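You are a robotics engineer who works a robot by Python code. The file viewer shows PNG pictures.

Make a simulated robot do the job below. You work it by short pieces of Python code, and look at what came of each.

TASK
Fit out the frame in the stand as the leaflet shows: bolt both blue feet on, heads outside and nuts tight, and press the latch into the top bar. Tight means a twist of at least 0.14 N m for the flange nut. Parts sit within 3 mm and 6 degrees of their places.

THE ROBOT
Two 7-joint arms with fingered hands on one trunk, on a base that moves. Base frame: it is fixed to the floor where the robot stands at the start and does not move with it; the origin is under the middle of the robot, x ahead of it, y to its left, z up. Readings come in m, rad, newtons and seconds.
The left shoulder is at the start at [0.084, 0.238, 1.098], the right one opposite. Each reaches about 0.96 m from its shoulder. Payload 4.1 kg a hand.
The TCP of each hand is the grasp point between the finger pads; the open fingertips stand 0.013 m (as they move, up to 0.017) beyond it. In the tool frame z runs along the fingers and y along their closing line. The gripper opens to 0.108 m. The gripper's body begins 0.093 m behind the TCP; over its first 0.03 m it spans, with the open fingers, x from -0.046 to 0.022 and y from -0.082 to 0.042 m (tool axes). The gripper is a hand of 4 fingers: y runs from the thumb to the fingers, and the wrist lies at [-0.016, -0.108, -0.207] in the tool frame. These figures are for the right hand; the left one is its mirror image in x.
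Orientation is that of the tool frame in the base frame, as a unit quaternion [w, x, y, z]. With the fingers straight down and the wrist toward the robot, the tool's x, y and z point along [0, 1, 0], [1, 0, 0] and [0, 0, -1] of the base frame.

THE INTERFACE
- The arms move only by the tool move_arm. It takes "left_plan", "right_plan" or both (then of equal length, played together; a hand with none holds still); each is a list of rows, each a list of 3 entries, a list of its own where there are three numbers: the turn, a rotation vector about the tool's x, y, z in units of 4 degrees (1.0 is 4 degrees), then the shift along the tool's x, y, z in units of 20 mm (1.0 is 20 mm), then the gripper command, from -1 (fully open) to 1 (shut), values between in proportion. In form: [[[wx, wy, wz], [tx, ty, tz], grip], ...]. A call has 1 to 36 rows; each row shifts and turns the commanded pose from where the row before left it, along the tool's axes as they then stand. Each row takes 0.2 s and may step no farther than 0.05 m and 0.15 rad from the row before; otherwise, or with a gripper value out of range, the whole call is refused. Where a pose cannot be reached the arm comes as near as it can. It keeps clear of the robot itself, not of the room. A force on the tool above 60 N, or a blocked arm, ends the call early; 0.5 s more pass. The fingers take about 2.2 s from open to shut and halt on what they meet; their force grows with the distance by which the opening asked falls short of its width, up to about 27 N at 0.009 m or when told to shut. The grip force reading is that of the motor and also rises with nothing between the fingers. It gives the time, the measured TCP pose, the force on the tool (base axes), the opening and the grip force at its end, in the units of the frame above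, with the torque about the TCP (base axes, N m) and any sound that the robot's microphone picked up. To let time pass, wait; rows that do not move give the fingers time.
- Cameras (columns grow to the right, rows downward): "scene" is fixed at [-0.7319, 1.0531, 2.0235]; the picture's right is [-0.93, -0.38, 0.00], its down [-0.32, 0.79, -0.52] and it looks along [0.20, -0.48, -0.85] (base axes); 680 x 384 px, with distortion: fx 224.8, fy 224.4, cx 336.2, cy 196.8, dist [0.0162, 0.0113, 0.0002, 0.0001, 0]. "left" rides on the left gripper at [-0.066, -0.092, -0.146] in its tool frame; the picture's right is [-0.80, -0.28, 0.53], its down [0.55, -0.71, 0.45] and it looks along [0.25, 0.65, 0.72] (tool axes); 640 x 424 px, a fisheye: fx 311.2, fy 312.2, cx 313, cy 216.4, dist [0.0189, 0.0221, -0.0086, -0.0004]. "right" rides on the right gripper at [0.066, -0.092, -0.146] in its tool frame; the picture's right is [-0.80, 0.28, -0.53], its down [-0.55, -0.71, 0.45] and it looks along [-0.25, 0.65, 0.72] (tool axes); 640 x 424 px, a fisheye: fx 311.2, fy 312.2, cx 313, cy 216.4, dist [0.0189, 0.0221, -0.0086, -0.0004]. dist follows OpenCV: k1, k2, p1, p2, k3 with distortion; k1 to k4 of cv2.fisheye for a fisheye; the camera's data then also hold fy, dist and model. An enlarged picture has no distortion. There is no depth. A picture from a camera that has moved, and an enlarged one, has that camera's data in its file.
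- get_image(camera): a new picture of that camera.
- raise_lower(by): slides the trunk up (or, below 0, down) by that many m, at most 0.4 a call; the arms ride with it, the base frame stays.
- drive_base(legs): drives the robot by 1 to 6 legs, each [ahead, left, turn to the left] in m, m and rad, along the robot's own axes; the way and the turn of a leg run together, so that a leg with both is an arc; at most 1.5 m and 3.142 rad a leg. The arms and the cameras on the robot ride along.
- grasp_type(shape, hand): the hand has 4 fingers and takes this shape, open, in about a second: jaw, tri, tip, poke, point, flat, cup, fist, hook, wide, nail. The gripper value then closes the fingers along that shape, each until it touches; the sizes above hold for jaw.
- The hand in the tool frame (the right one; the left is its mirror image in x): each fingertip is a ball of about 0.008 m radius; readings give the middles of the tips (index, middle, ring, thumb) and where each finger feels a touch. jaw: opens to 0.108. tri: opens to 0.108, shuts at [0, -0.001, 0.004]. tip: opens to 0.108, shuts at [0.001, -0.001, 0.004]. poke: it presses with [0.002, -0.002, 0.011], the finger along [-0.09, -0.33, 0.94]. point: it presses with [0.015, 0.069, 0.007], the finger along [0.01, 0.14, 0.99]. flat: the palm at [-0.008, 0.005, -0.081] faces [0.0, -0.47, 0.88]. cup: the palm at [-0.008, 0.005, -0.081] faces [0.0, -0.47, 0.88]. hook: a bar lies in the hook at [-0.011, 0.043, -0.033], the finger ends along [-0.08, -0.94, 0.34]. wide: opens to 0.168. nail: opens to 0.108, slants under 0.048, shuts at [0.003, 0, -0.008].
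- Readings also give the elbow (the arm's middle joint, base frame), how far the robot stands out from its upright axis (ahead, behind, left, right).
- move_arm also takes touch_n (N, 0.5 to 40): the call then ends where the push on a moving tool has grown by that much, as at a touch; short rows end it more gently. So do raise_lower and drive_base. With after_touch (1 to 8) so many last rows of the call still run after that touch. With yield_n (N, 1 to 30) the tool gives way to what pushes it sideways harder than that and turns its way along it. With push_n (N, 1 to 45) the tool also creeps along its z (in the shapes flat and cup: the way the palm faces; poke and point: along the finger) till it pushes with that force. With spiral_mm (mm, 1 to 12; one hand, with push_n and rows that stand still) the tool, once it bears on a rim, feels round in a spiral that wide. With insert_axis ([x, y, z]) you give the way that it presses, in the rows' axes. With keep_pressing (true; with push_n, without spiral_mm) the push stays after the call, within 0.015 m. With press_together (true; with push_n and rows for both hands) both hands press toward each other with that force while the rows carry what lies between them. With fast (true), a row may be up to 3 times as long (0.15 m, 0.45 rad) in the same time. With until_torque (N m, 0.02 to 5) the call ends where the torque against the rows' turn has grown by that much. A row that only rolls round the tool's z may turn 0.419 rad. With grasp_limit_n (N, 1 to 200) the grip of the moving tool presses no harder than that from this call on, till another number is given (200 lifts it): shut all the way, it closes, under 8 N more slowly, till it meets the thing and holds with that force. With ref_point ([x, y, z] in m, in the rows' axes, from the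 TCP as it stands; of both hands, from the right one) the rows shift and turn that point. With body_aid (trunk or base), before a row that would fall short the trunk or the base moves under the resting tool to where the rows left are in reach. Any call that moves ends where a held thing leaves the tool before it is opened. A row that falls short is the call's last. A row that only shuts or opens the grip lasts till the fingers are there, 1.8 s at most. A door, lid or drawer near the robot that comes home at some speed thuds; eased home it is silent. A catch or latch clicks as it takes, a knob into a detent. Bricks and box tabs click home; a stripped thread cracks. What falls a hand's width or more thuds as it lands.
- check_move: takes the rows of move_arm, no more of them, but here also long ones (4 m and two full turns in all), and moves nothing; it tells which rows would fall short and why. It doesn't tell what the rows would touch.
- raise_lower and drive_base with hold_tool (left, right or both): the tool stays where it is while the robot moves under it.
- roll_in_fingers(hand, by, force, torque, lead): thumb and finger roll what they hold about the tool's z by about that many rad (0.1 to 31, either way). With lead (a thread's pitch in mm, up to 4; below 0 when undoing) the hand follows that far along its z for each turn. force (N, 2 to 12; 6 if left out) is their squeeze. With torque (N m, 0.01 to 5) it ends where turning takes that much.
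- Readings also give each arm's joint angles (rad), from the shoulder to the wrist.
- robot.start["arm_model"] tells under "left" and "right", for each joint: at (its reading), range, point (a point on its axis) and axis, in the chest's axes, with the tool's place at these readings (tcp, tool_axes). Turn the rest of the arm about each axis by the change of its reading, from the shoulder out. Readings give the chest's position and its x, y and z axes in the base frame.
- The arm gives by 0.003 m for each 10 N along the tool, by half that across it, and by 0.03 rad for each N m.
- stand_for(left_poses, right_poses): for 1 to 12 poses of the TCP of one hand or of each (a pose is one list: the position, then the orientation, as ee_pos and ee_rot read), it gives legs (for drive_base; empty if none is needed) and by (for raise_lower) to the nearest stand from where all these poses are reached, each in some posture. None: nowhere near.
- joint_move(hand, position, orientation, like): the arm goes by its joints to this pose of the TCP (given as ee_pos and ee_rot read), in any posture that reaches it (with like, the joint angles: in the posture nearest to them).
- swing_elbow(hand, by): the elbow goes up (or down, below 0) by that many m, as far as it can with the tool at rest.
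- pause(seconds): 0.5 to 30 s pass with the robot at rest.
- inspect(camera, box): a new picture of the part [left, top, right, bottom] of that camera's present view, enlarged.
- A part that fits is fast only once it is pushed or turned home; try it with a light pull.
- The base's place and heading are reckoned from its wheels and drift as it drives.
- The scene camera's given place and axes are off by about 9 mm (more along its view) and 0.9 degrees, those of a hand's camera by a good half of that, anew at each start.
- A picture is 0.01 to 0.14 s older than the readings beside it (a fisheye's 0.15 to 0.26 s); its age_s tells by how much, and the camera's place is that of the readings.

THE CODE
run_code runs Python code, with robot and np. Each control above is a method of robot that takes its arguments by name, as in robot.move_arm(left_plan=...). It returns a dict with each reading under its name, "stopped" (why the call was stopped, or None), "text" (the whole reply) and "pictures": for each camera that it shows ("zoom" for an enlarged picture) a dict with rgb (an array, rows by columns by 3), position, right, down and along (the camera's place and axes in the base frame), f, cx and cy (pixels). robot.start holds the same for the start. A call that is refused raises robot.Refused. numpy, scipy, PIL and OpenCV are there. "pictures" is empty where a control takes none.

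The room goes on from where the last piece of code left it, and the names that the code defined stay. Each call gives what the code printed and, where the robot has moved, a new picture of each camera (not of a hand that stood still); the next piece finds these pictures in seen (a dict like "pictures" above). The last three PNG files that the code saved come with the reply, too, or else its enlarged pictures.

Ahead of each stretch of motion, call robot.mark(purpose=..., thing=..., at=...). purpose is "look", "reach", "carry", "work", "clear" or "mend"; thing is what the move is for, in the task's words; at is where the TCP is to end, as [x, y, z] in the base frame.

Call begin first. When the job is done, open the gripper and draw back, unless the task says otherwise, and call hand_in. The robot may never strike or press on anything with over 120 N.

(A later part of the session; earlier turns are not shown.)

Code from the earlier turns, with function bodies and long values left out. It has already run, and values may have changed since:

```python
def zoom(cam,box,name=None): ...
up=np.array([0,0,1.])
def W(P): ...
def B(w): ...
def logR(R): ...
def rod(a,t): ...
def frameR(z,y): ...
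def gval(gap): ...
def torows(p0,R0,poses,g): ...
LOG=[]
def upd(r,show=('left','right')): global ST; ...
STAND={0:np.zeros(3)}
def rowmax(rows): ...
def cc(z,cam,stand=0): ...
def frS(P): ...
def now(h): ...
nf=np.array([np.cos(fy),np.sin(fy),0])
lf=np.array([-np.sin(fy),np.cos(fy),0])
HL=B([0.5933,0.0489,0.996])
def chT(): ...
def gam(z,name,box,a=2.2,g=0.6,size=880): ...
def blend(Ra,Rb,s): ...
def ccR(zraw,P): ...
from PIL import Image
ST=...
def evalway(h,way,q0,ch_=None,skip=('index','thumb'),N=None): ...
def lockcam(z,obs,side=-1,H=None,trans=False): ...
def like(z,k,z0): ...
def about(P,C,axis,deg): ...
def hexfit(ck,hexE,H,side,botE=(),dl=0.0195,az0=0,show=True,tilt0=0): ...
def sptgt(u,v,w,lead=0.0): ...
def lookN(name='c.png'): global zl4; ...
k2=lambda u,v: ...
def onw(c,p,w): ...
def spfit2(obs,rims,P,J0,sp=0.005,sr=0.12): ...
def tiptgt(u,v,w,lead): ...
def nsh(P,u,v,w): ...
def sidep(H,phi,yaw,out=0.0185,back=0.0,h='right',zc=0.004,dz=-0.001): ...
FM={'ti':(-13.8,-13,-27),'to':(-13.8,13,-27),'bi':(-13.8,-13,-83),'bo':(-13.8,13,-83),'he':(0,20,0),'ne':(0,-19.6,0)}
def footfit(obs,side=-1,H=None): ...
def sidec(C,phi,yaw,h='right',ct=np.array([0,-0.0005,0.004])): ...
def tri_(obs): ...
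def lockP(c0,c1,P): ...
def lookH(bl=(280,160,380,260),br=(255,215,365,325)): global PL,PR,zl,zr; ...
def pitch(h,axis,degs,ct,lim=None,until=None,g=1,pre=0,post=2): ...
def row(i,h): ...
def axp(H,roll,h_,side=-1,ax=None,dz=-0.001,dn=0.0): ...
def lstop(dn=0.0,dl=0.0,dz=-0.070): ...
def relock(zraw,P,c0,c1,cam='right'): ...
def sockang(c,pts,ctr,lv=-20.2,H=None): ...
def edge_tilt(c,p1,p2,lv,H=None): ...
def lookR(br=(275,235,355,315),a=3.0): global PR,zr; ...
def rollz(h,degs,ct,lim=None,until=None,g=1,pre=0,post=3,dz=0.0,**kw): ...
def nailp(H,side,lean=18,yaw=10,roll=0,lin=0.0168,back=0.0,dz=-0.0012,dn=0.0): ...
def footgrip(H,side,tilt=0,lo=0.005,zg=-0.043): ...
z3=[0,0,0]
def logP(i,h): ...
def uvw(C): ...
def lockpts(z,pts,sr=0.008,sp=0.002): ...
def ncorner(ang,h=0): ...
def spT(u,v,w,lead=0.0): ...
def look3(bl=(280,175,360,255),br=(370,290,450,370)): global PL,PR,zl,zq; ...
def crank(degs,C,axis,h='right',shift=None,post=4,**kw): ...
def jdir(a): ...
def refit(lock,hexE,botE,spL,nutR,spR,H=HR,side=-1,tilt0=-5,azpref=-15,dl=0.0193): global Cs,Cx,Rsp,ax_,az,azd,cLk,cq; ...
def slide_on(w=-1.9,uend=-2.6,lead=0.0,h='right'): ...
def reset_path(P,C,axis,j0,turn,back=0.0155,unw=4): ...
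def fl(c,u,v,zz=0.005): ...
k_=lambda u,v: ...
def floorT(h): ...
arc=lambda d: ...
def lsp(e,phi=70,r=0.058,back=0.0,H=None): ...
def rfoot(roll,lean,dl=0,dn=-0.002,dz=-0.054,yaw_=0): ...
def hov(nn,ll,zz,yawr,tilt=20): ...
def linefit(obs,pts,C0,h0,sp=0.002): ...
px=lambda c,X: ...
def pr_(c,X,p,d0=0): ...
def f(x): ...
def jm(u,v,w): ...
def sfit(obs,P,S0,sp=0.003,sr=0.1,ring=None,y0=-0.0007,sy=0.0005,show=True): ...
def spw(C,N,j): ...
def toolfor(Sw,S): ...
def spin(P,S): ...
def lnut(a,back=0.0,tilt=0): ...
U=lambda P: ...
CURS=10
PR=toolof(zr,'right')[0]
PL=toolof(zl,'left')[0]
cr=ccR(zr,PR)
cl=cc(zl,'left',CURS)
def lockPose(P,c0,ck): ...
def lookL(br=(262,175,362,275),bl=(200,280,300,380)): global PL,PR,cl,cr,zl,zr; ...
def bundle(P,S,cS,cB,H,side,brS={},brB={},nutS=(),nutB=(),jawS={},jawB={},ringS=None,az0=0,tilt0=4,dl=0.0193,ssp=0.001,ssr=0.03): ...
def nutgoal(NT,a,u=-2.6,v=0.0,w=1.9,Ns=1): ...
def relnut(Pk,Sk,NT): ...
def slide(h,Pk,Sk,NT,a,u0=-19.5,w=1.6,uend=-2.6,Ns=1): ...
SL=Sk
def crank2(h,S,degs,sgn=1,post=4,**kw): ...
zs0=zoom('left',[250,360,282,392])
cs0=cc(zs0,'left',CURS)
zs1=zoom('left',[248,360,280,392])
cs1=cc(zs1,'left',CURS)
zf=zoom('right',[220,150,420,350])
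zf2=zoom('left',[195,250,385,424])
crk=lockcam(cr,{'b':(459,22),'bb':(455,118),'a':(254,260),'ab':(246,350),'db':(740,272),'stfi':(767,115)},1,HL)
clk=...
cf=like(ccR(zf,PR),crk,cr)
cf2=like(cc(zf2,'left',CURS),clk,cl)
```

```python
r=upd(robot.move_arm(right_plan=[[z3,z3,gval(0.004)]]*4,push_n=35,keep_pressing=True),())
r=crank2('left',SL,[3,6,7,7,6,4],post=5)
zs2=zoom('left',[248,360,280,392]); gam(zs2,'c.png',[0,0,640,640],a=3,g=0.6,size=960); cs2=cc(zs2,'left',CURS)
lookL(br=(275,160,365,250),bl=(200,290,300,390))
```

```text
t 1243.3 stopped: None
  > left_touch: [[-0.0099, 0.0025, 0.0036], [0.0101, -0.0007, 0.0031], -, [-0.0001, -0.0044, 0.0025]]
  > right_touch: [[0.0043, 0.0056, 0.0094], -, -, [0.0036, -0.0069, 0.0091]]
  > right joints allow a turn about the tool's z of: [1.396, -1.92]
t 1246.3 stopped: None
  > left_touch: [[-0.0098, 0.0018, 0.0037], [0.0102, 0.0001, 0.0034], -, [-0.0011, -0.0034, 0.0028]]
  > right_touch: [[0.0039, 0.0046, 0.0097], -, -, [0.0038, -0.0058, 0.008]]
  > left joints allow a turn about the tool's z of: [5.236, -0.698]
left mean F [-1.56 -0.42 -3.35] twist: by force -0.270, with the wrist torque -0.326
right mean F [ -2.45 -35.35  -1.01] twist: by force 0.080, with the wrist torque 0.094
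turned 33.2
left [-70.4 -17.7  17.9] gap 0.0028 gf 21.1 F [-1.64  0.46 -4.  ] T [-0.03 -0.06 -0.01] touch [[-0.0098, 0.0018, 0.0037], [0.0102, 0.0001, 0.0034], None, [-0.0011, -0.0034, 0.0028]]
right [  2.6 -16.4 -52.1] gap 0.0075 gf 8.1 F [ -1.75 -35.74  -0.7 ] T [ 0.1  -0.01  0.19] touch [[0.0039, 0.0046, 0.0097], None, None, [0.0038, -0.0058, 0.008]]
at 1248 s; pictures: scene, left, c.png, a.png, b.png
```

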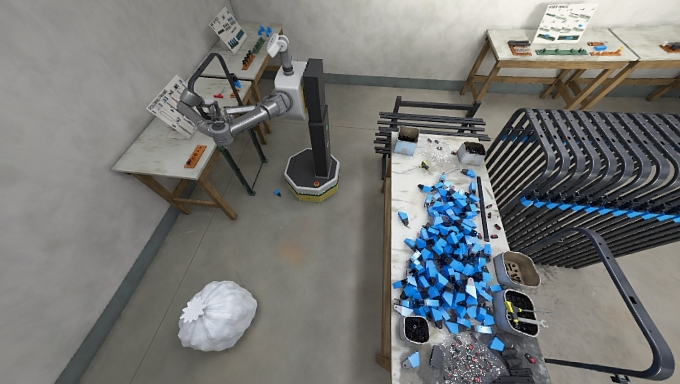

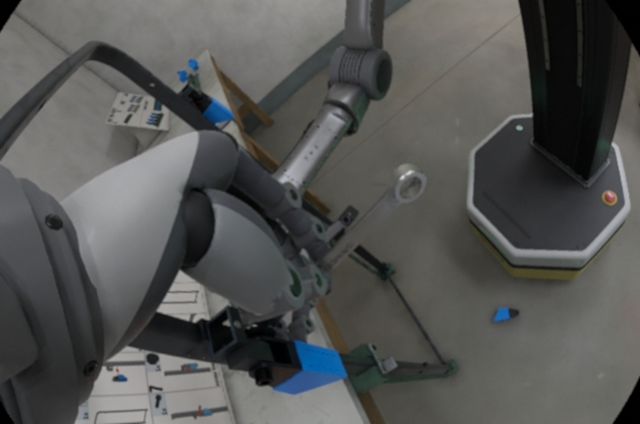

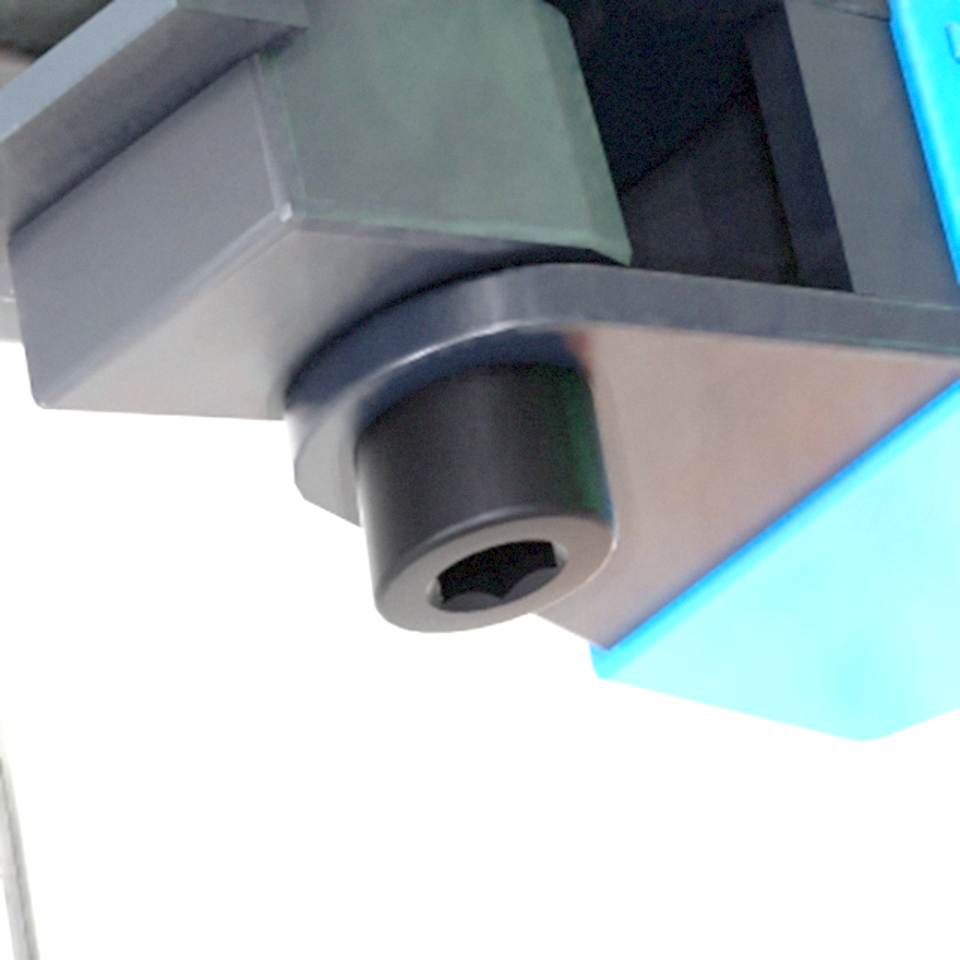

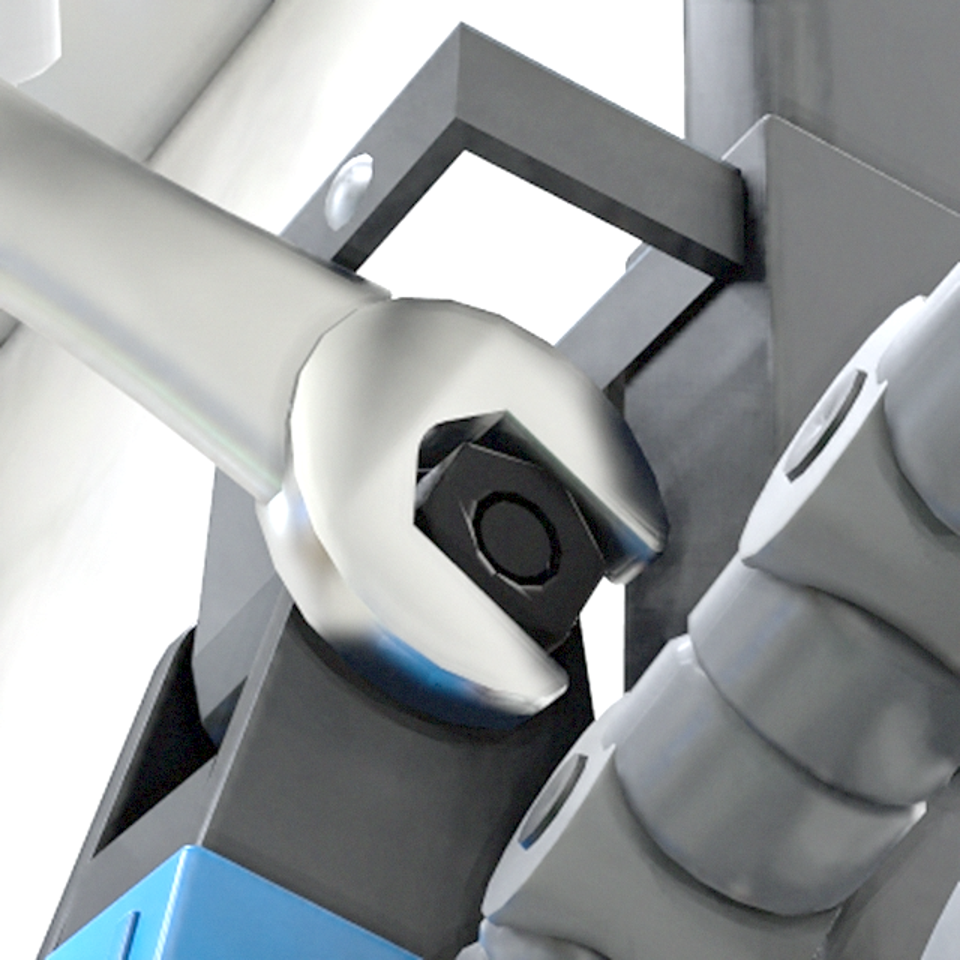

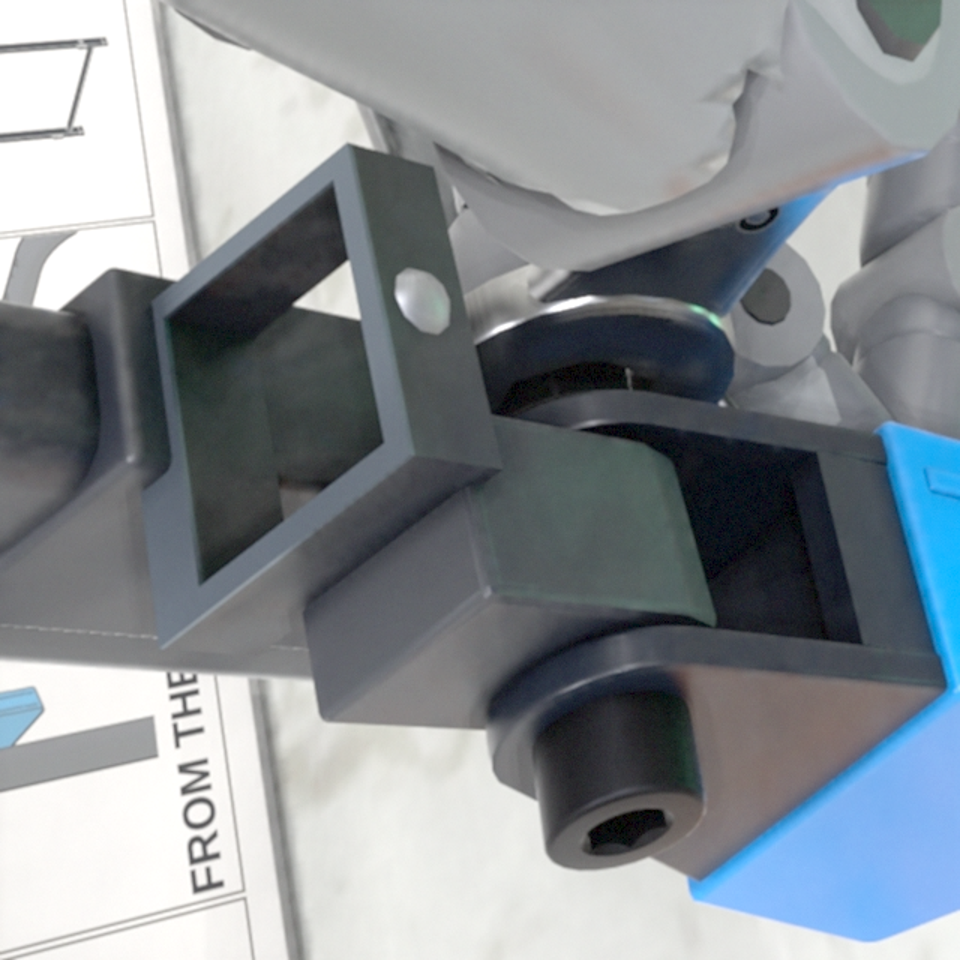

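```python
sockang(cs2,[(443,603),(503,598),(556,565),(440,578)],(496,574),20.2,HL)
crk=lockcam(cr,{'b':(462,22),'bb':(457,118),'db':(743,272),'stfi':(768,115)},1,HL)
hexfit(crk,[(467,443),(552,470),(606,568),(417,500)],HL,1,dl=0.0195,tilt0=5)
P=now('left'); C=P[0]+P[1]@(SL[0]+SL[1]@jm(2.2,0,0)); A=P[1]@SL[1][:,2]; j0=P[1]@SL[1]@jm(1000,0,0)
ps=reset_path(P,C,A,j0,64.5,back=0.0165,unw=4.5)
rows=torows(*P,ps,1.0); print(len(rows),rowmax(rows))
r=upd(robot.move_arm(left_plan=rows+[[z3,z3,1.0]]),('left',))
lookL(br=(262,160,362,260),bl=(200,290,300,390))
```

```text
socket corners (angle from up toward +n, mod 60; radius) [[12.9, 3.3], [22.4, 4.3], [14.7, 4.1], [6.5, 4.1]]
res [0.22 0.17 0.49 0.2 ] rot [ 0.1   0.   -0.18] shift [ 0.2 -1.6  0.8]
hex end [  0.3 -19.4  -1.8] tilt about n 2.8, about up 0.1, corner at 6.6 res 2.4
13 (np.float64(0.11635528390027358), np.float64(0.010711916054663128))
t 1254.8 stopped: None
left W [0.505  0.0624 0.9297] F(W) [ 0.3857 -0.5111 -0.6   ] T(W) [ 0.0171  0.0266 -0.01  ] gap 0.0035 gf 19.6 elbowW [0.1282 0.4161 1.1519] q [0.688, 1.632, -1.009, 2.203, -1.552, 0.072, 1.581]
  > left_touch: [[-0.0099, 0.0013, 0.0039], [0.0097, -0.0003, 0.0024], -, [-0.001, -0.0041, 0.0028]]
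  > right_touch: [[0.0039, 0.0053, 0.0086], -, -, [0.0041, -0.0045, 0.0088]]
  > left joints allow a turn about the tool's z of: [3.491, -3.84]
left [-63.8  -8.1 -66.3] gap 0.0035 gf 19.6 F [ 0.37 -0.52 -0.6 ] T [ 0.02  0.03 -0.01] touch [[-0.0099, 0.0013, 0.0039], [0.0097, -0.0003, 0.0024], None, [-0.001, -0.0041, 0.0028]]
right [  3.1 -16.4 -52.3] gap 0.0076 gf 8.7 F [ -0.92 -35.35   1.9 ] T [ 0.22 -0.03  0.1 ] touch [[0.0039, 0.0053, 0.0086], None, None, [0.0041, -0.0045, 0.0088]]
at 1256 s; pictures: scene, left, a.png, b.png
```

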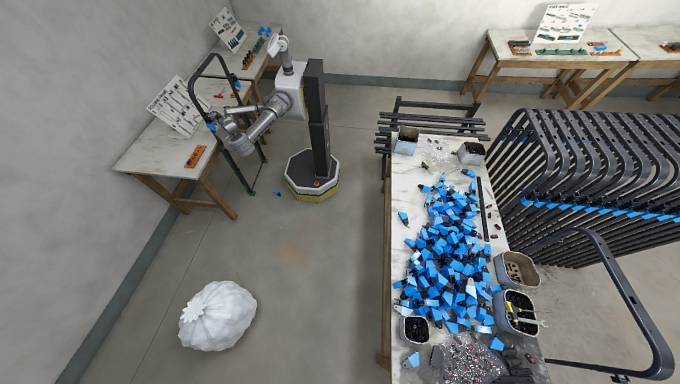

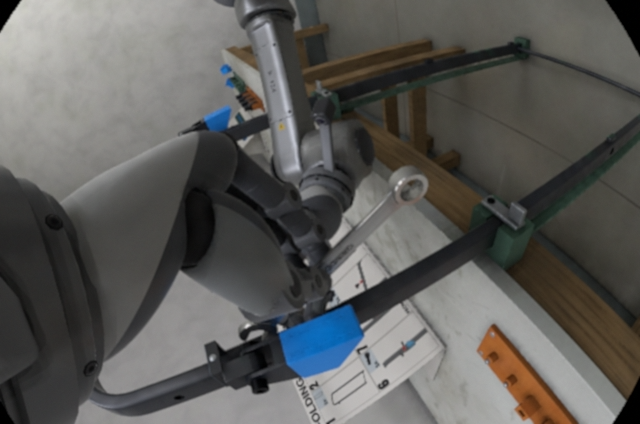

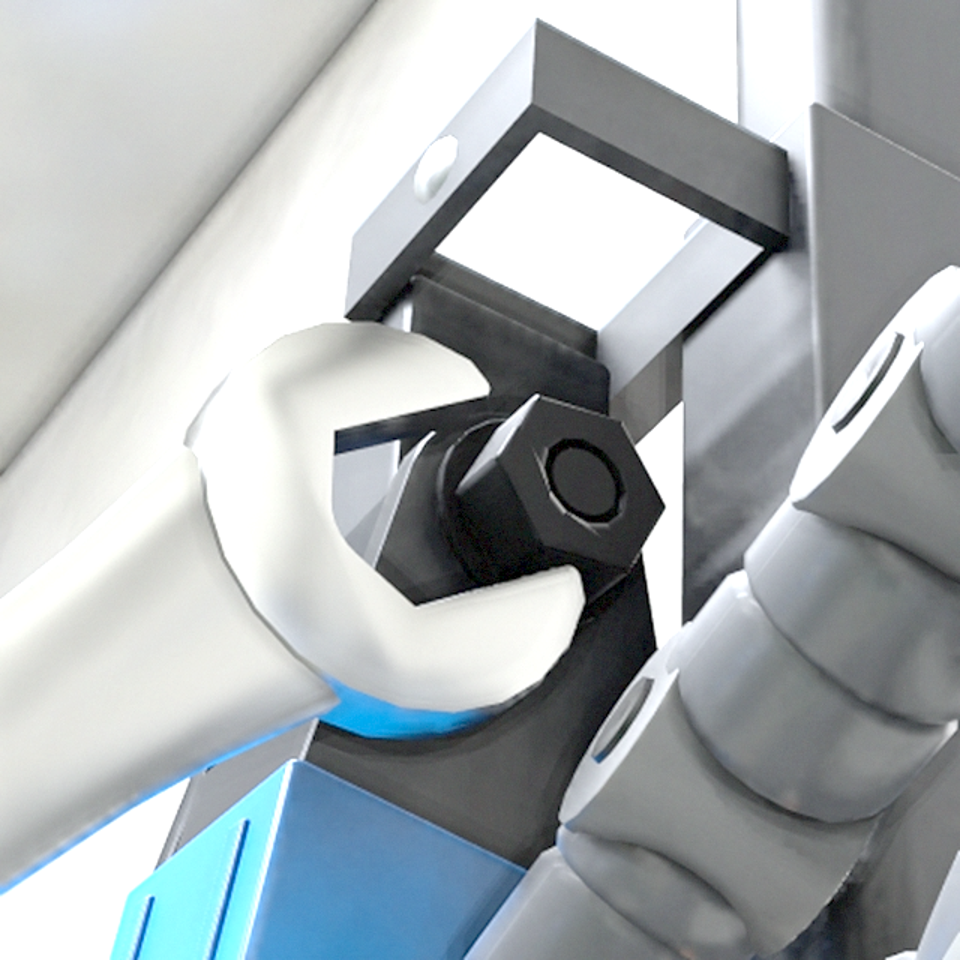

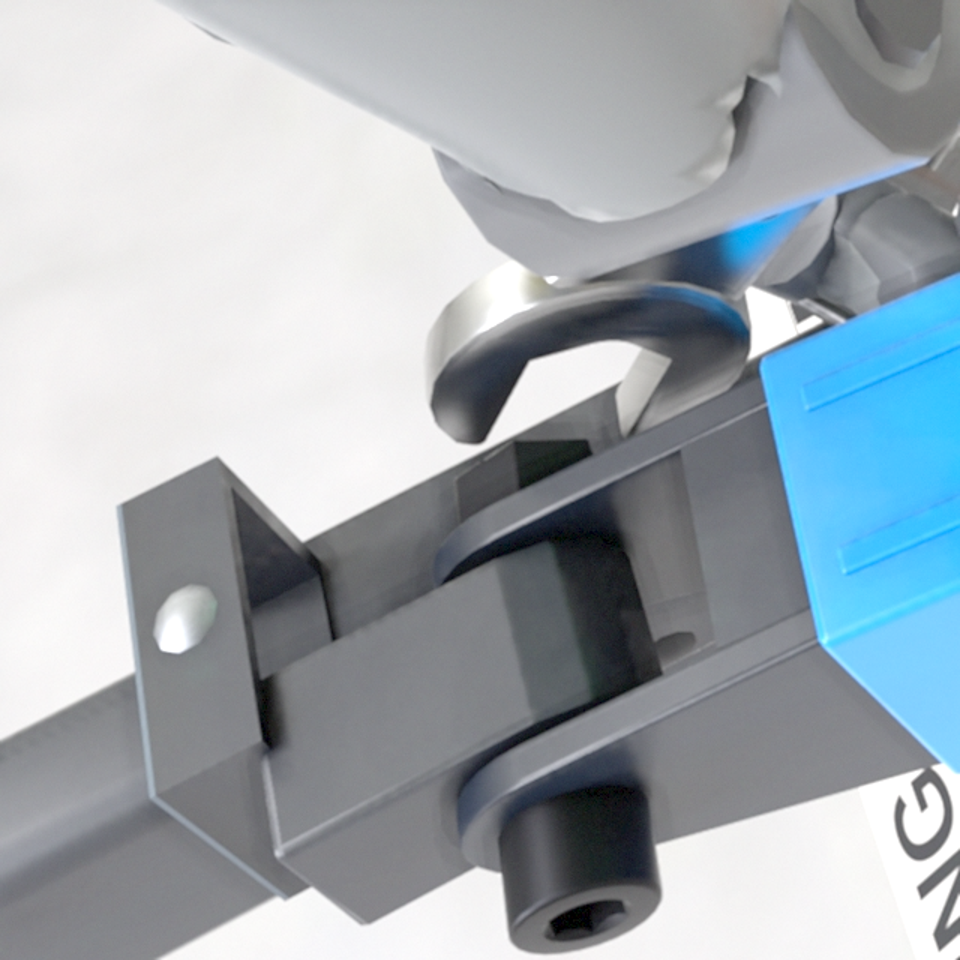

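```python
zg=zoom('left',[380,155,440,215]); gam(zg,'c.png',[0,0,640,640],a=1.3,g=0.9,size=960); cg=cc(zg,'left',CURS)
PLk,Sk,NT=bundle(PL,SL,cl,cr,HL,1,brS={'b':(118,506),'bb':(218,457),'a':(152,795),'ab':(262,740),'kf':(280,853),'kb':(366,923),'c':(286,898)},brB={'b':(538,18),'bb':(534,103),'db':(787,243),'kfi':(416,277),'a':(352,236),'ab':(345,317),'stfi':(814,103)},
   nutS=[((514,441),180,0),((587,440),240,0),((456,480),120,0)],nutB=[((538,395),120,0),((621,422),60,0),((665,506),0,0),((495,459),180,0),((540,544),240,0),((628,571),300,0),((456,491),180,5.3)],
   jawS={'mt':(482,441),'mh':(528,361),'ph':(671,359)},jawB={'mtf':(491,394),'mhf':(334,430),'phf':(415,606),'ptf':(574,565)},az0=7,tilt0=5.5,ringS=(cg,((410.8-380)*16,(188-155)*16),0.0045),ssp=0.002,ssr=0.05)
relnut(PLk,Sk,NT)
```

```text
res [1.6 1.4 1.2 0.4 1.1 1.  1.  0.4 0.3 2.  0.8 0.6 0.4 0.4 0.5 0.5 1.4 0.8 0.3 0.6 0.5 1.2 0.1 0.7 1.3 1.3 0.5 1.  0.6 0.4 0.8]
hand shift [-0.6 -3.4  0.4] nut end [  0.4 -19.   -2.2] tilt n 6.7 up -1.1 corner 8.6
in hand: seat [66.9 -6.7 22.6] h [ 0.969 -0.08   0.234] N [-0.054 -0.992 -0.118] pinch [-69.8  -2.9  -0.1]
jaw angle 36.5 (flats 38.6)  u -18.6 v -0.1 w -1.5 normal in nut frame [-0.002  1.     0.022]
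at 1259 s; pictures: c.png
```

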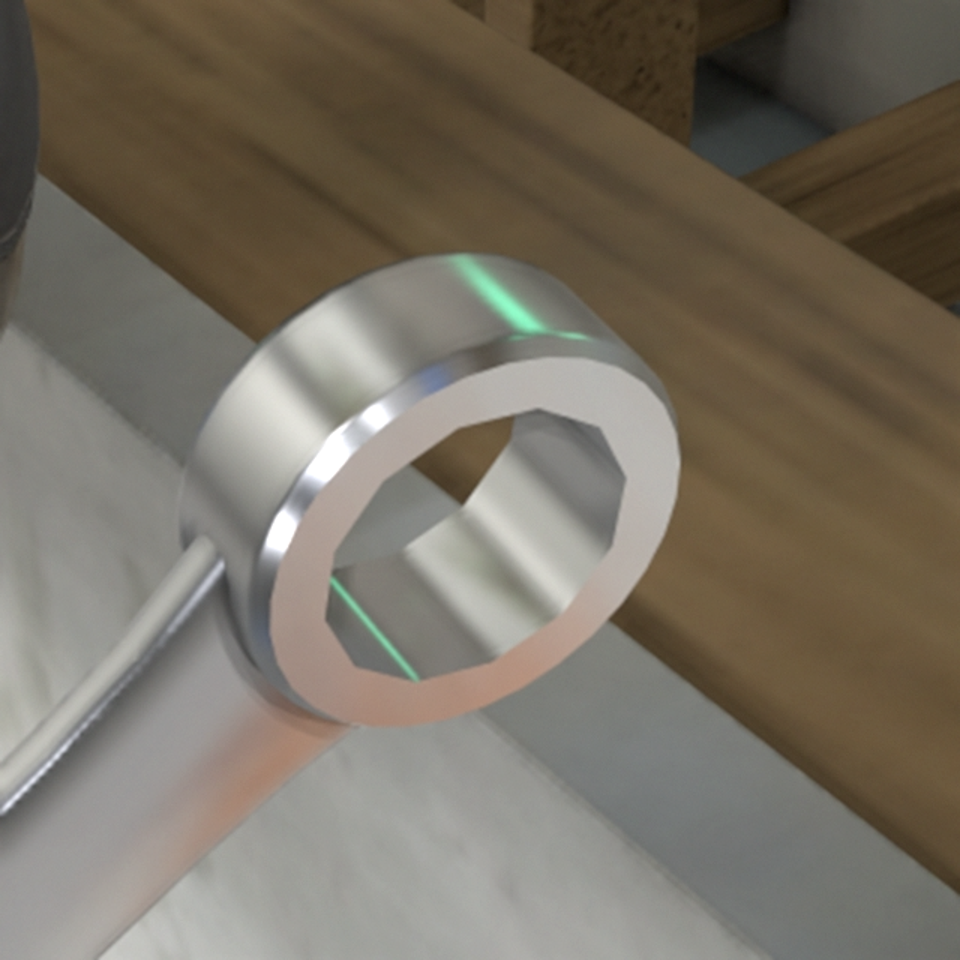

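```python
PLk,Sk,NT=bundle(PL,SL,cl,cr,HL,1,brS={'b':(118,506),'bb':(218,457),'a':(152,795),'ab':(262,740),'kf':(280,853),'kb':(366,923),'c':(286,898)},brB={'b':(538,18),'bb':(534,103),'db':(787,243),'kfi':(416,277),'a':(352,236),'ab':(345,317),'stfi':(814,103)},
   nutS=[((514,441),180,0),((587,440),240,0),((456,480),120,0)],nutB=[((538,395),120,0),((621,422),60,0),((665,506),0,0),((495,459),180,0),((540,544),240,0),((628,571),300,0),((456,491),180,5.3)],
   jawS={'mt':(482,441),'mh':(528,361),'ph':(671,359)},jawB={'mtf':(491,394),'mhf':(334,430),'phf':(415,606),'ptf':(574,565)},az0=7,tilt0=5.5,ringS=(cg,(475,545),0.0045),ssp=0.002,ssr=0.05)
relnut(PLk,Sk,NT); SL=Sk
r=slide('left',PLk,Sk,NT,NT[2]+30-0.5,u0=-18.3,w=1.4,uend=-2.3)
lookL(br=(275,160,365,250),bl=(200,290,300,390))
```

```text
res [1.4 1.1 1.3 0.3 1.  1.  1.  0.4 0.4 2.  0.9 0.6 0.4 0.4 0.5 0.4 1.3 0.8 0.3 0.6 0.5 1.2 0.1 0.7 1.3 0.9 0.3 0.8 0.6 0.5 0.7]
hand shift [-1.5 -2.9  0. ] nut end [  0.4 -19.   -2.3] tilt n 6.7 up -1.1 corner 8.6
in hand: seat [67.6 -6.3 23.4] h [ 0.968 -0.074  0.242] N [-0.048 -0.992 -0.114] pinch [-70.6  -2.9  -0.1]
jaw angle 36.1 (flats 38.6)  u -18.6 v -0.2 w -1.5 normal in nut frame [0.005 1.    0.025]
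t 1265.0 stopped: None
left W [0.5198 0.0621 0.9372] F(W) [ 0.1957  0.3629 -0.4   ] T(W) [0.0025 0.0097 0.    ] gap 0.0035 gf 19.6 elbowW [0.127  0.4205 1.1235] q [0.534, 1.574, -0.841, 2.168, -1.379, 0.087, 1.354]
  > left_touch: [[-0.0091, 0.0025, 0.0027], [0.0102, 0.0001, 0.0025], -, [-0.0005, -0.0033, 0.0033]]
  > right_touch: [[0.0044, 0.0057, 0.0097], -, -, [0.0032, -0.0055, 0.0082]]
  > left joints allow a turn about the tool's z of: [3.491, -2.793]
left [-49.1  -8.7 -58.8] gap 0.0035 gf 19.6 F [ 0.2   0.36 -0.4 ] T [0.   0.01 0.  ] touch [[-0.0091, 0.0025, 0.0027], [0.0102, 0.0001, 0.0025], None, [-0.0005, -0.0033, 0.0033]]
right [  3.2 -16.3 -52.3] gap 0.0075 gf 8.0 F [ -0.21 -34.3    1.9 ] T [0.15 0.   0.19] touch [[0.0044, 0.0057, 0.0097], None, None, [0.0032, -0.0055, 0.0082]]
at 1266 s; pictures: scene, left, a.png, b.png
```

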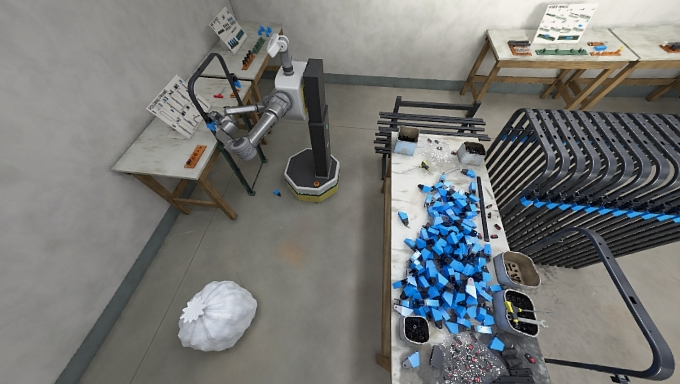

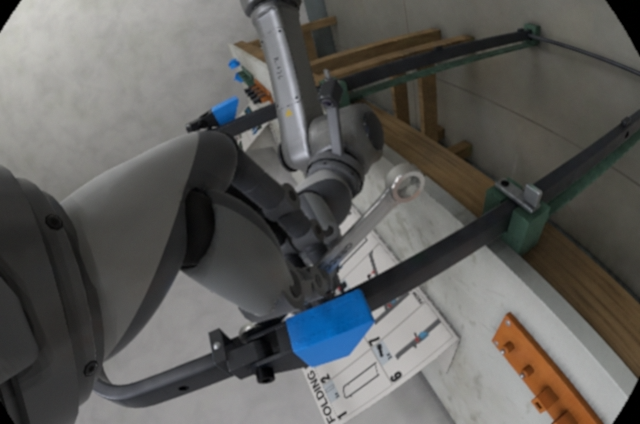

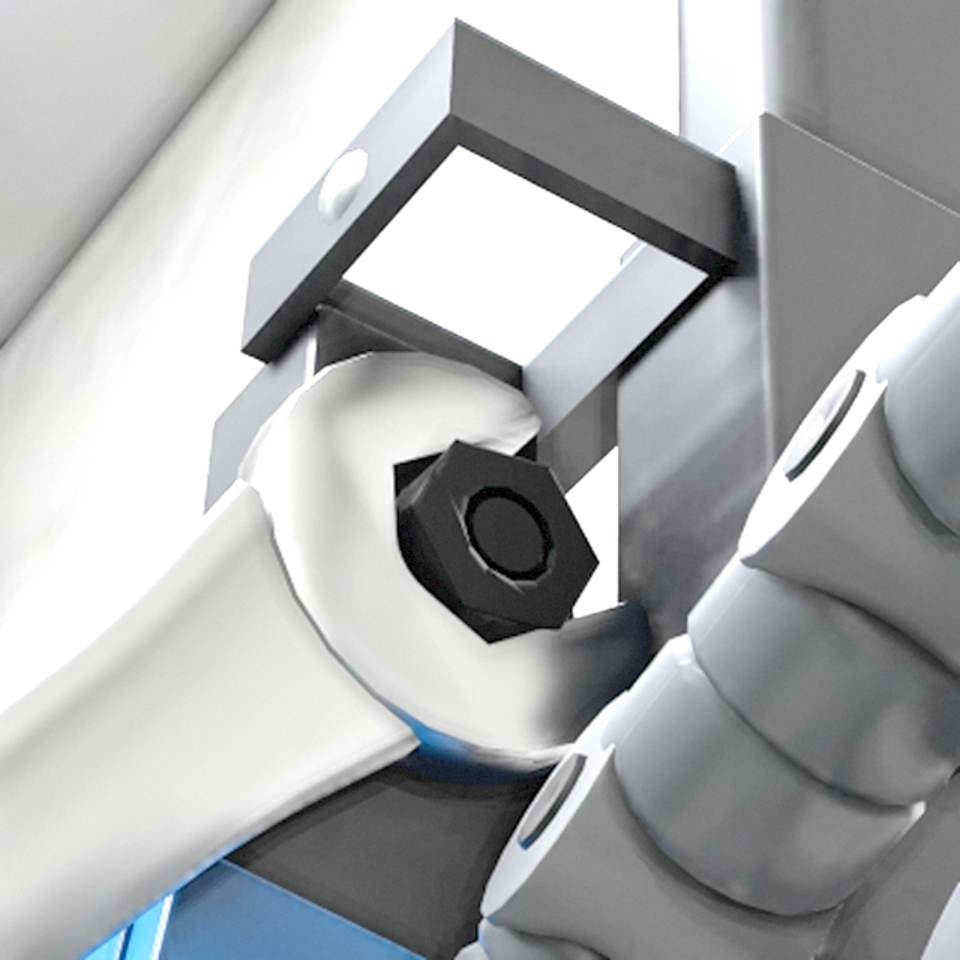

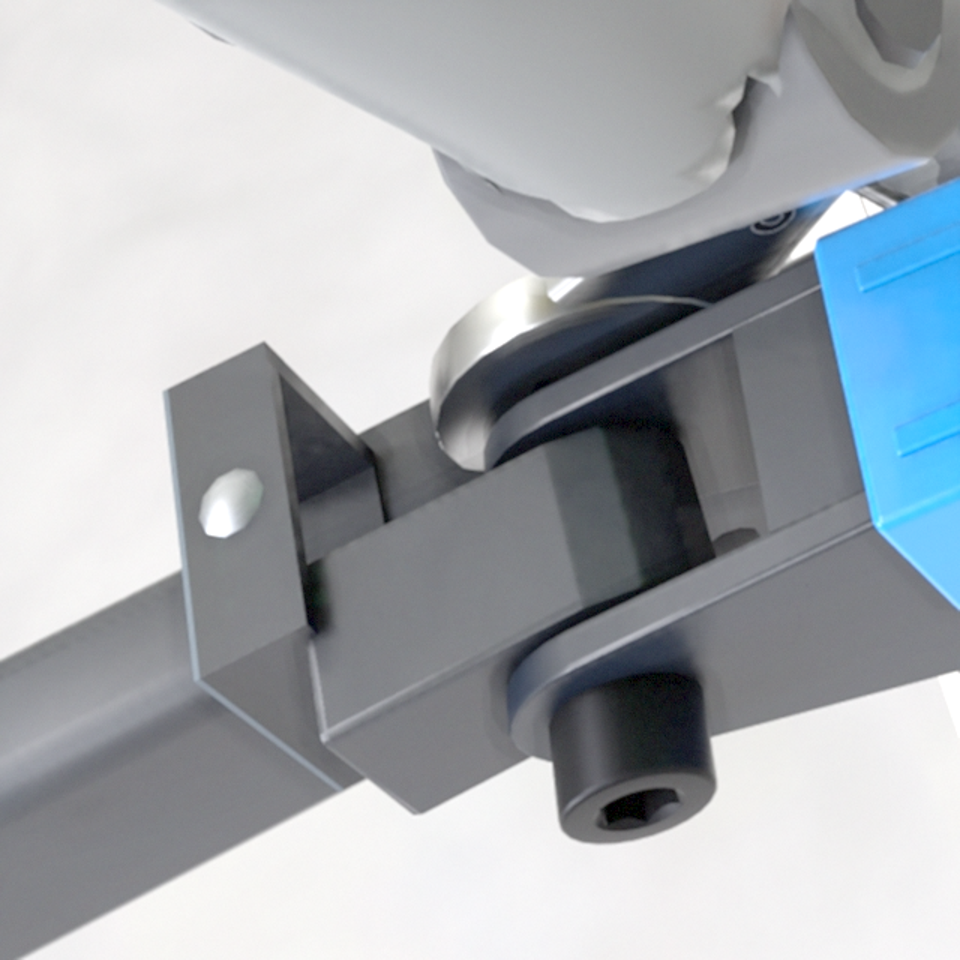

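```python
r=crank2('left',SL,[3,6,8,8,8,7,4],post=5)
zs3=zoom('left',[248,360,280,392]); gam(zs3,'c.png',[0,0,640,640],a=3,g=0.6,size=960); cs3=cc(zs3,'left',CURS)
P=now('left'); C=P[0]+P[1]@(SL[0]+SL[1]@jm(2.2,0,0)); A=P[1]@SL[1][:,2]; j0=P[1]@SL[1]@jm(1000,0,0)
P1=about(P,C,A,-5); j=rod(A,np.radians(-5))@j0
ps=[P1]+[(P1[0]-d*j,P1[1]) for d in (0.004,0.011,0.019,0.024)]
r=upd(robot.move_arm(left_plan=torows(*P,ps,1.0)+[[z3,z3,1.0]]*4),('left',)); print(r.get('left_mean force'),r.get('heard'))
lookL(br=(262,160,362,260),bl=(200,290,300,390))
```

```text
t 1272.5 stopped: None
  > left_touch: [[-0.0093, 0.0024, 0.0026], [0.0074, -0.0005, 0.0042], -, [-0.0013, -0.0031, 0.003]]
  > right_touch: [[0.0037, 0.005, 0.0088], -, -, [0.0036, -0.0052, 0.0078]]
  > left joints allow a turn about the tool's z of: [5.236, -0.698]
left mean F [ 2.03 -0.36 -5.21] twist: by force -0.402, with the wrist torque -0.454
right mean F [ -3.88 -35.38   0.81] twist: by force 0.152, with the wrist torque 0.171
turned 43.7
t 1276.5 stopped: None
left W [0.4705 0.0614 0.9803] F(W) [-0.2451 -0.5567 -0.9   ] T(W) [-0.0097  0.0025  0.03  ] gap 0.0009 gf 20.0 elbowW [0.1551 0.4076 1.1769] q [0.927, 1.607, -0.902, 2.093, -1.1, 0.785, 1.831]
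  > left_touch: [[-0.0098, 0.0015, 0.0027], [0.0079, 0.0009, 0.0034], -, [-0.0012, -0.003, 0.0028]]
  > right_touch: [[0.0041, 0.0051, 0.0085], -, -, [0.0045, -0.0054, 0.0082]]
  > left joints allow a turn about the tool's z of: [3.665, -0.524]
[0.07, -0.09, -0.62] None
left [-98.3  -8.4 -15.7] gap 0.0009 gf 20.0 F [-0.26 -0.55 -0.9 ] T [-0.01  0.    0.03] touch [[-0.0098, 0.0015, 0.0027], [0.0079, 0.0009, 0.0034], None, [-0.0012, -0.003, 0.0028]]
right [  3.1 -16.3 -52.3] gap 0.0075 gf 8.5 F [ -1.81 -34.48   0.8 ] T [ 0.15 -0.02  0.18] touch [[0.0041, 0.0051, 0.0085], None, None, [0.0045, -0.0054, 0.0082]]
at 1278 s; pictures: scene, left, c.png, a.png, b.png
```

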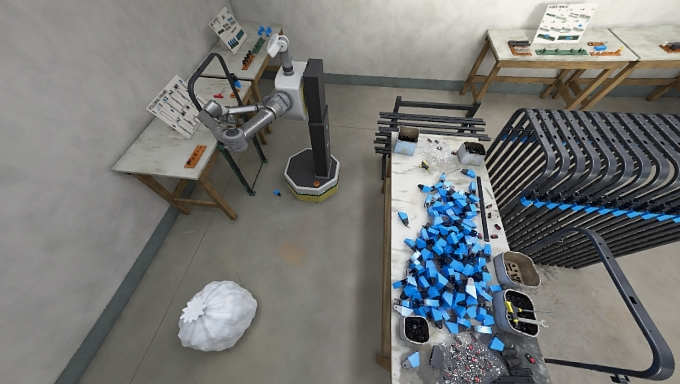

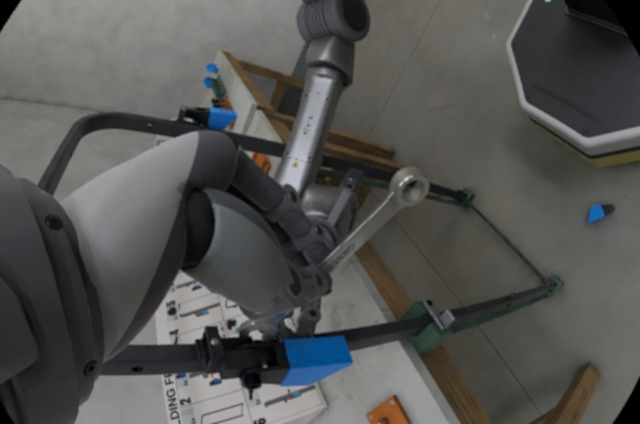

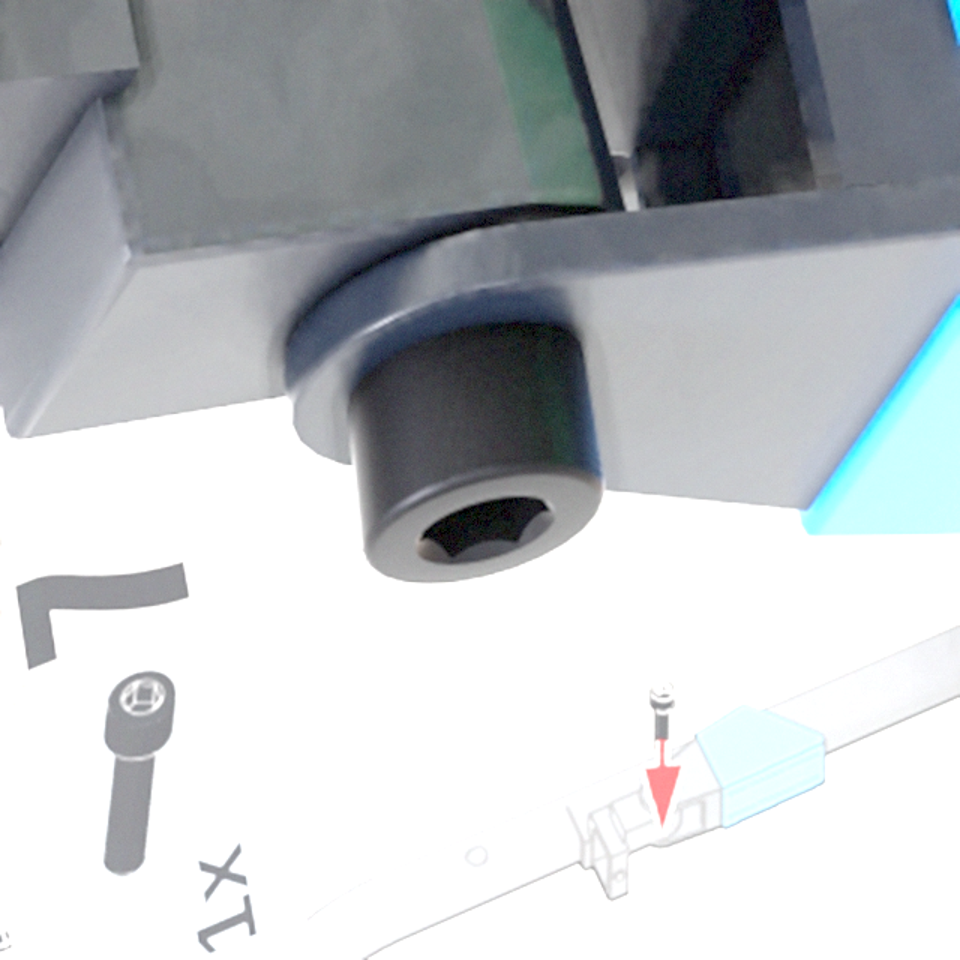

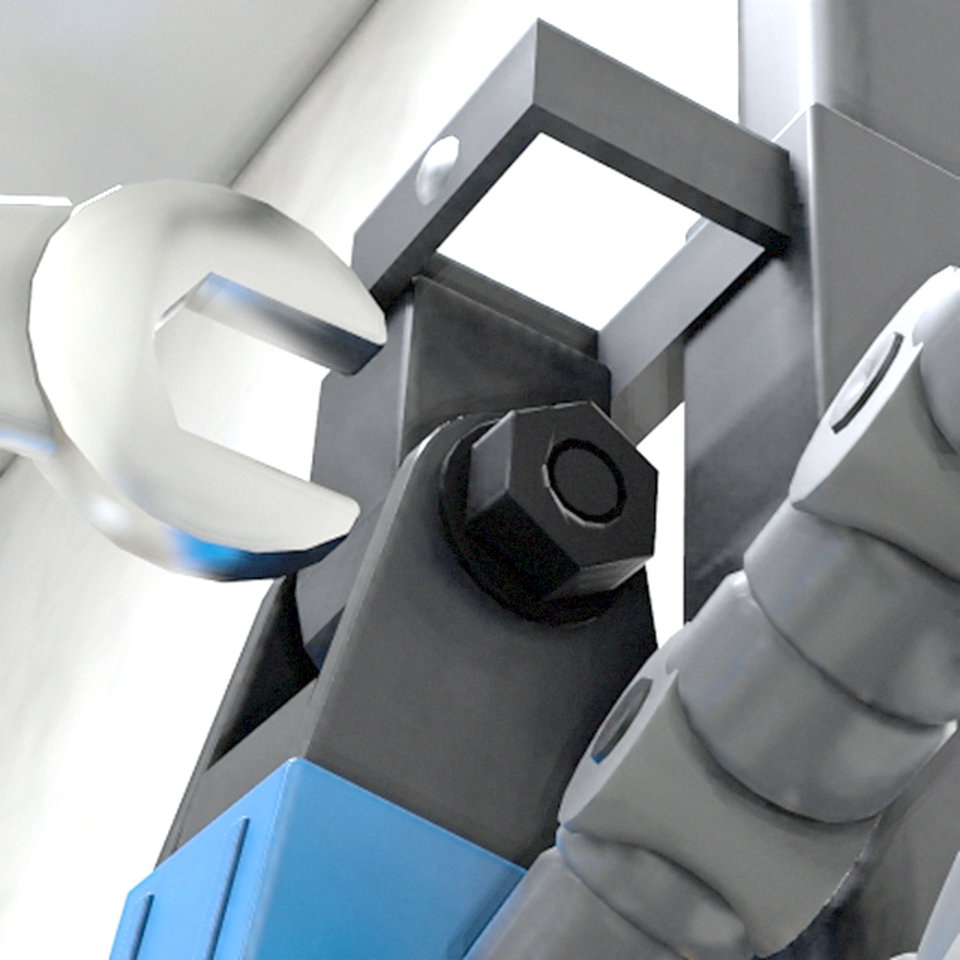

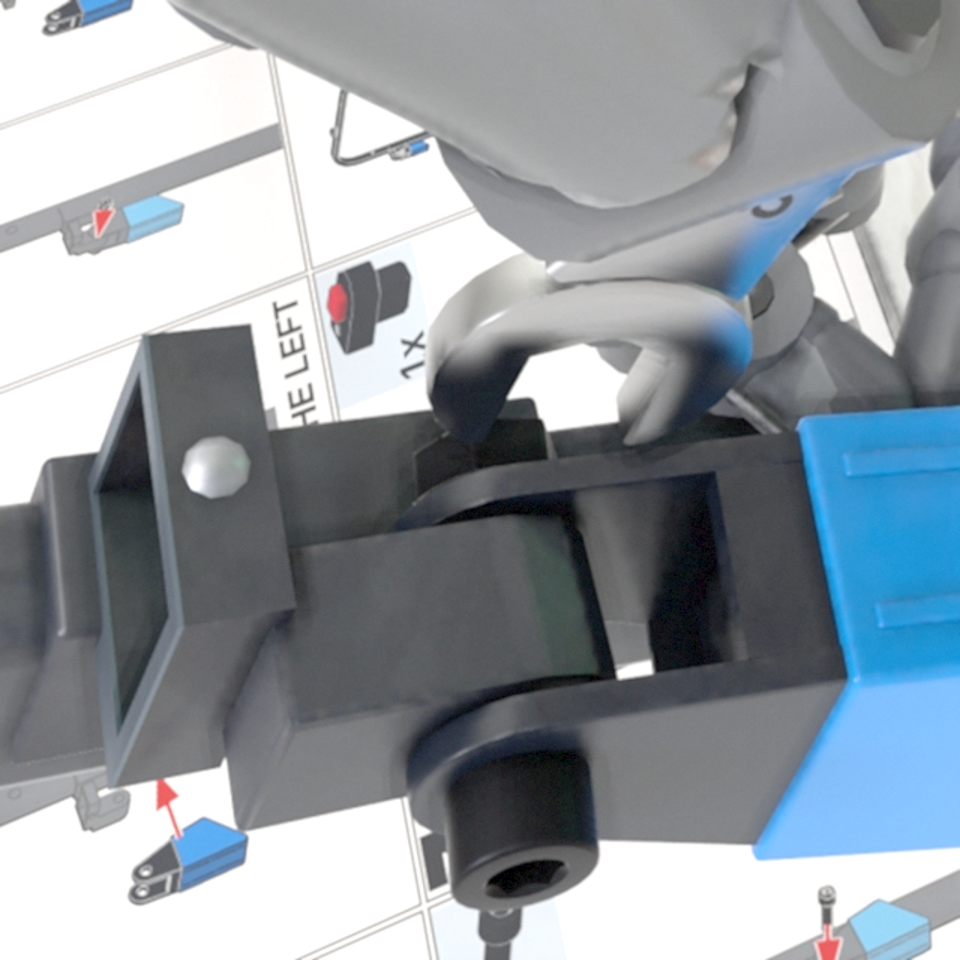

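```python
sockang(cs3,[(451,559),(515,543),(547,509),(423,537)],(484,527),20.2,HL)
crk=lockcam(cr,{'b':(539,18),'bb':(535,103),'db':(789,243),'kfi':(417,277),'stfi':(815,103)},1,HL)
hexfit(crk,[(512,410),(590,402),(657,470),(653,556),(581,568),(506,492)],HL,1,dl=0.0193,tilt0=6)
print([ (L['t'],L.get('heard')) for L in LOG[-14:] if L.get('heard')])
def handover(nn,ll,zz,yw=0,roll=0,pitch=0):
    Rw=rod(up,np.radians(yw))@rod(nf,np.radians(roll))@rod(lf,np.radians(pitch))@np.stack([nf,-lf,-up],1); return B([nn,ll,zz]),Rw
def rgrip(Sw,r=0.111,phi=91,zc=0.004):
    h,m,N=Sw[1].T; R=frameR(np.cos(np.radians(phi))*h-np.sin(np.radians(phi))*m,-N); return Sw[0]-r*h-R@np.array([0,-0.0007,zc]),R
PLn=now('left'); PRn=now('right'); ch=chT()
for args in [(0.54,-0.17,0.96,0,0),(0.54,-0.17,0.96,0,-20),(0.54,-0.12,0.96,10,-20),(0.54,-0.17,0.98,0,-35)]:
    Sw=handover(*args); Lh_=toolfor(Sw,SL); Rh_=rgrip(Sw); print(args,W(Lh_[0]),W(Rh_[0]))
    evalway('left',[PLn,(PLn[0]-0.04*nf-0.01*lf,blend(PLn[1],Lh_[1],0.15)),Lh_],ST['left_joint angles'])
    evalway('right',[PRn,(PRn[0]-0.06*lf,PRn[1]),(Rh_[0]-0.06*Rh_[1][:,2],Rh_[1]),Rh_],ST['right_joint angles'])
```

```text
socket corners (angle from up toward +n, mod 60; radius) [[21.0, 3.4], [17.5, 4.3], [12.3, 3.6], [56.4, 3.8]]
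res [0.21 0.08 0.72 0.26 0.15] rot [ 0.14 -0.01 -0.08] shift [-0.2 -2.   0.5]
hex end [  0.3 -19.2  -2. ] tilt about n 5.6, about up 0.4, corner at -27.6 res 1.0
[]
(0.54, -0.17, 0.96, 0, 0) [ 0.4686 -0.1631  0.9604] [ 0.429  -0.1732  0.9607]
left 15 err 0.000 margin 0.34 [ 0.47  1.61 -0.7   2.17 -0.52  0.58  1.28] clear (np.float64(0.076), 'fist', 'footL') 0 qend [ 0.18  0.54 -0.66  1.89 -0.04  0.84  0.78] elbow [0.16 0.21 0.79]
right 13 err 0.000 margin 0.25 [ 0.22  0.44 -0.27  1.99  2.61 -0.9  -1.46] clear (np.float64(0.031), 'wrist', 'footR') 6 qend [ 0.22  0.4  -0.34  2.04  2.54 -0.83 -1.47] elbow [ 0.18 -0.58  0.77]
(0.54, -0.17, 0.96, 0, -20) [ 0.4686 -0.1634  0.9582] [ 0.429  -0.1727  0.962 ]
left 18 err 0.000 margin 0.34 [ 0.42  1.64 -0.66  2.17 -0.47  0.58  1.21] clear (np.float64(0.074), 'fist', 'footL') 0 qend [ 0.16  0.36 -0.69  1.76  0.14  1.09  0.64] elbow [0.15 0.15 0.76]
right 12 err 0.000 margin 0.26 [ 0.66 -0.03 -0.36  1.18  2.6  -0.91 -1.67] clear (np.float64(0.032), 'wrist', 'footR') 5 qend [ 0.43  0.72 -0.53  2.23  2.34 -0.52 -1.17] elbow [ 0.25 -0.67  0.86]
(0.54, -0.12, 0.96, 10, -20) [ 0.4685 -0.1259  0.9582] [ 0.4312 -0.1419  0.962 ]
left 18 err 0.000 margin 0.32 [ 0.36  1.66 -0.63  2.2  -0.44  0.53  1.16] clear (np.float64(0.074), 'fist', 'footL') 0 qend [ 0.07  0.36 -0.6   1.83  0.13  1.05  0.55] elbow [0.12 0.15 0.76]
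right 12 err 0.000 margin 0.26 [ 0.67 -0.03 -0.36  1.17  2.6  -0.92 -1.67] clear (np.float64(0.018), 'wrist', 'footR') 7 qend [ 0.53  0.6  -0.55  2.08  2.38 -0.72 -1.17] elbow [ 0.28 -0.63  0.85]
(0.54, -0.17, 0.98, 0, -35) [ 0.4686 -0.1641  0.9766] [ 0.4291 -0.172   0.9829]
left 20 err 0.000 margin 0.35 [ 0.39  1.64 -0.64  2.17 -0.44  0.59  1.18] clear (np.float64(0.073), 'fist', 'footL') 0 qend [ 0.17  0.23 -0.7   1.72  0.25  1.22  0.59] elbow [0.15 0.1  0.75]
right 13 err 0.000 margin 0.14 [ 0.78  1.03 -0.78  2.37  2.22 -0.29 -0.82] clear (np.float64(0.034), 'fist', 'legL') 0 qend [ 0.81  1.   -0.86  2.36  2.15 -0.24 -0.8 ] elbow [ 0.32 -0.72  1.  ]
at 1281 s; pictures: none, as the robot has not moved
```

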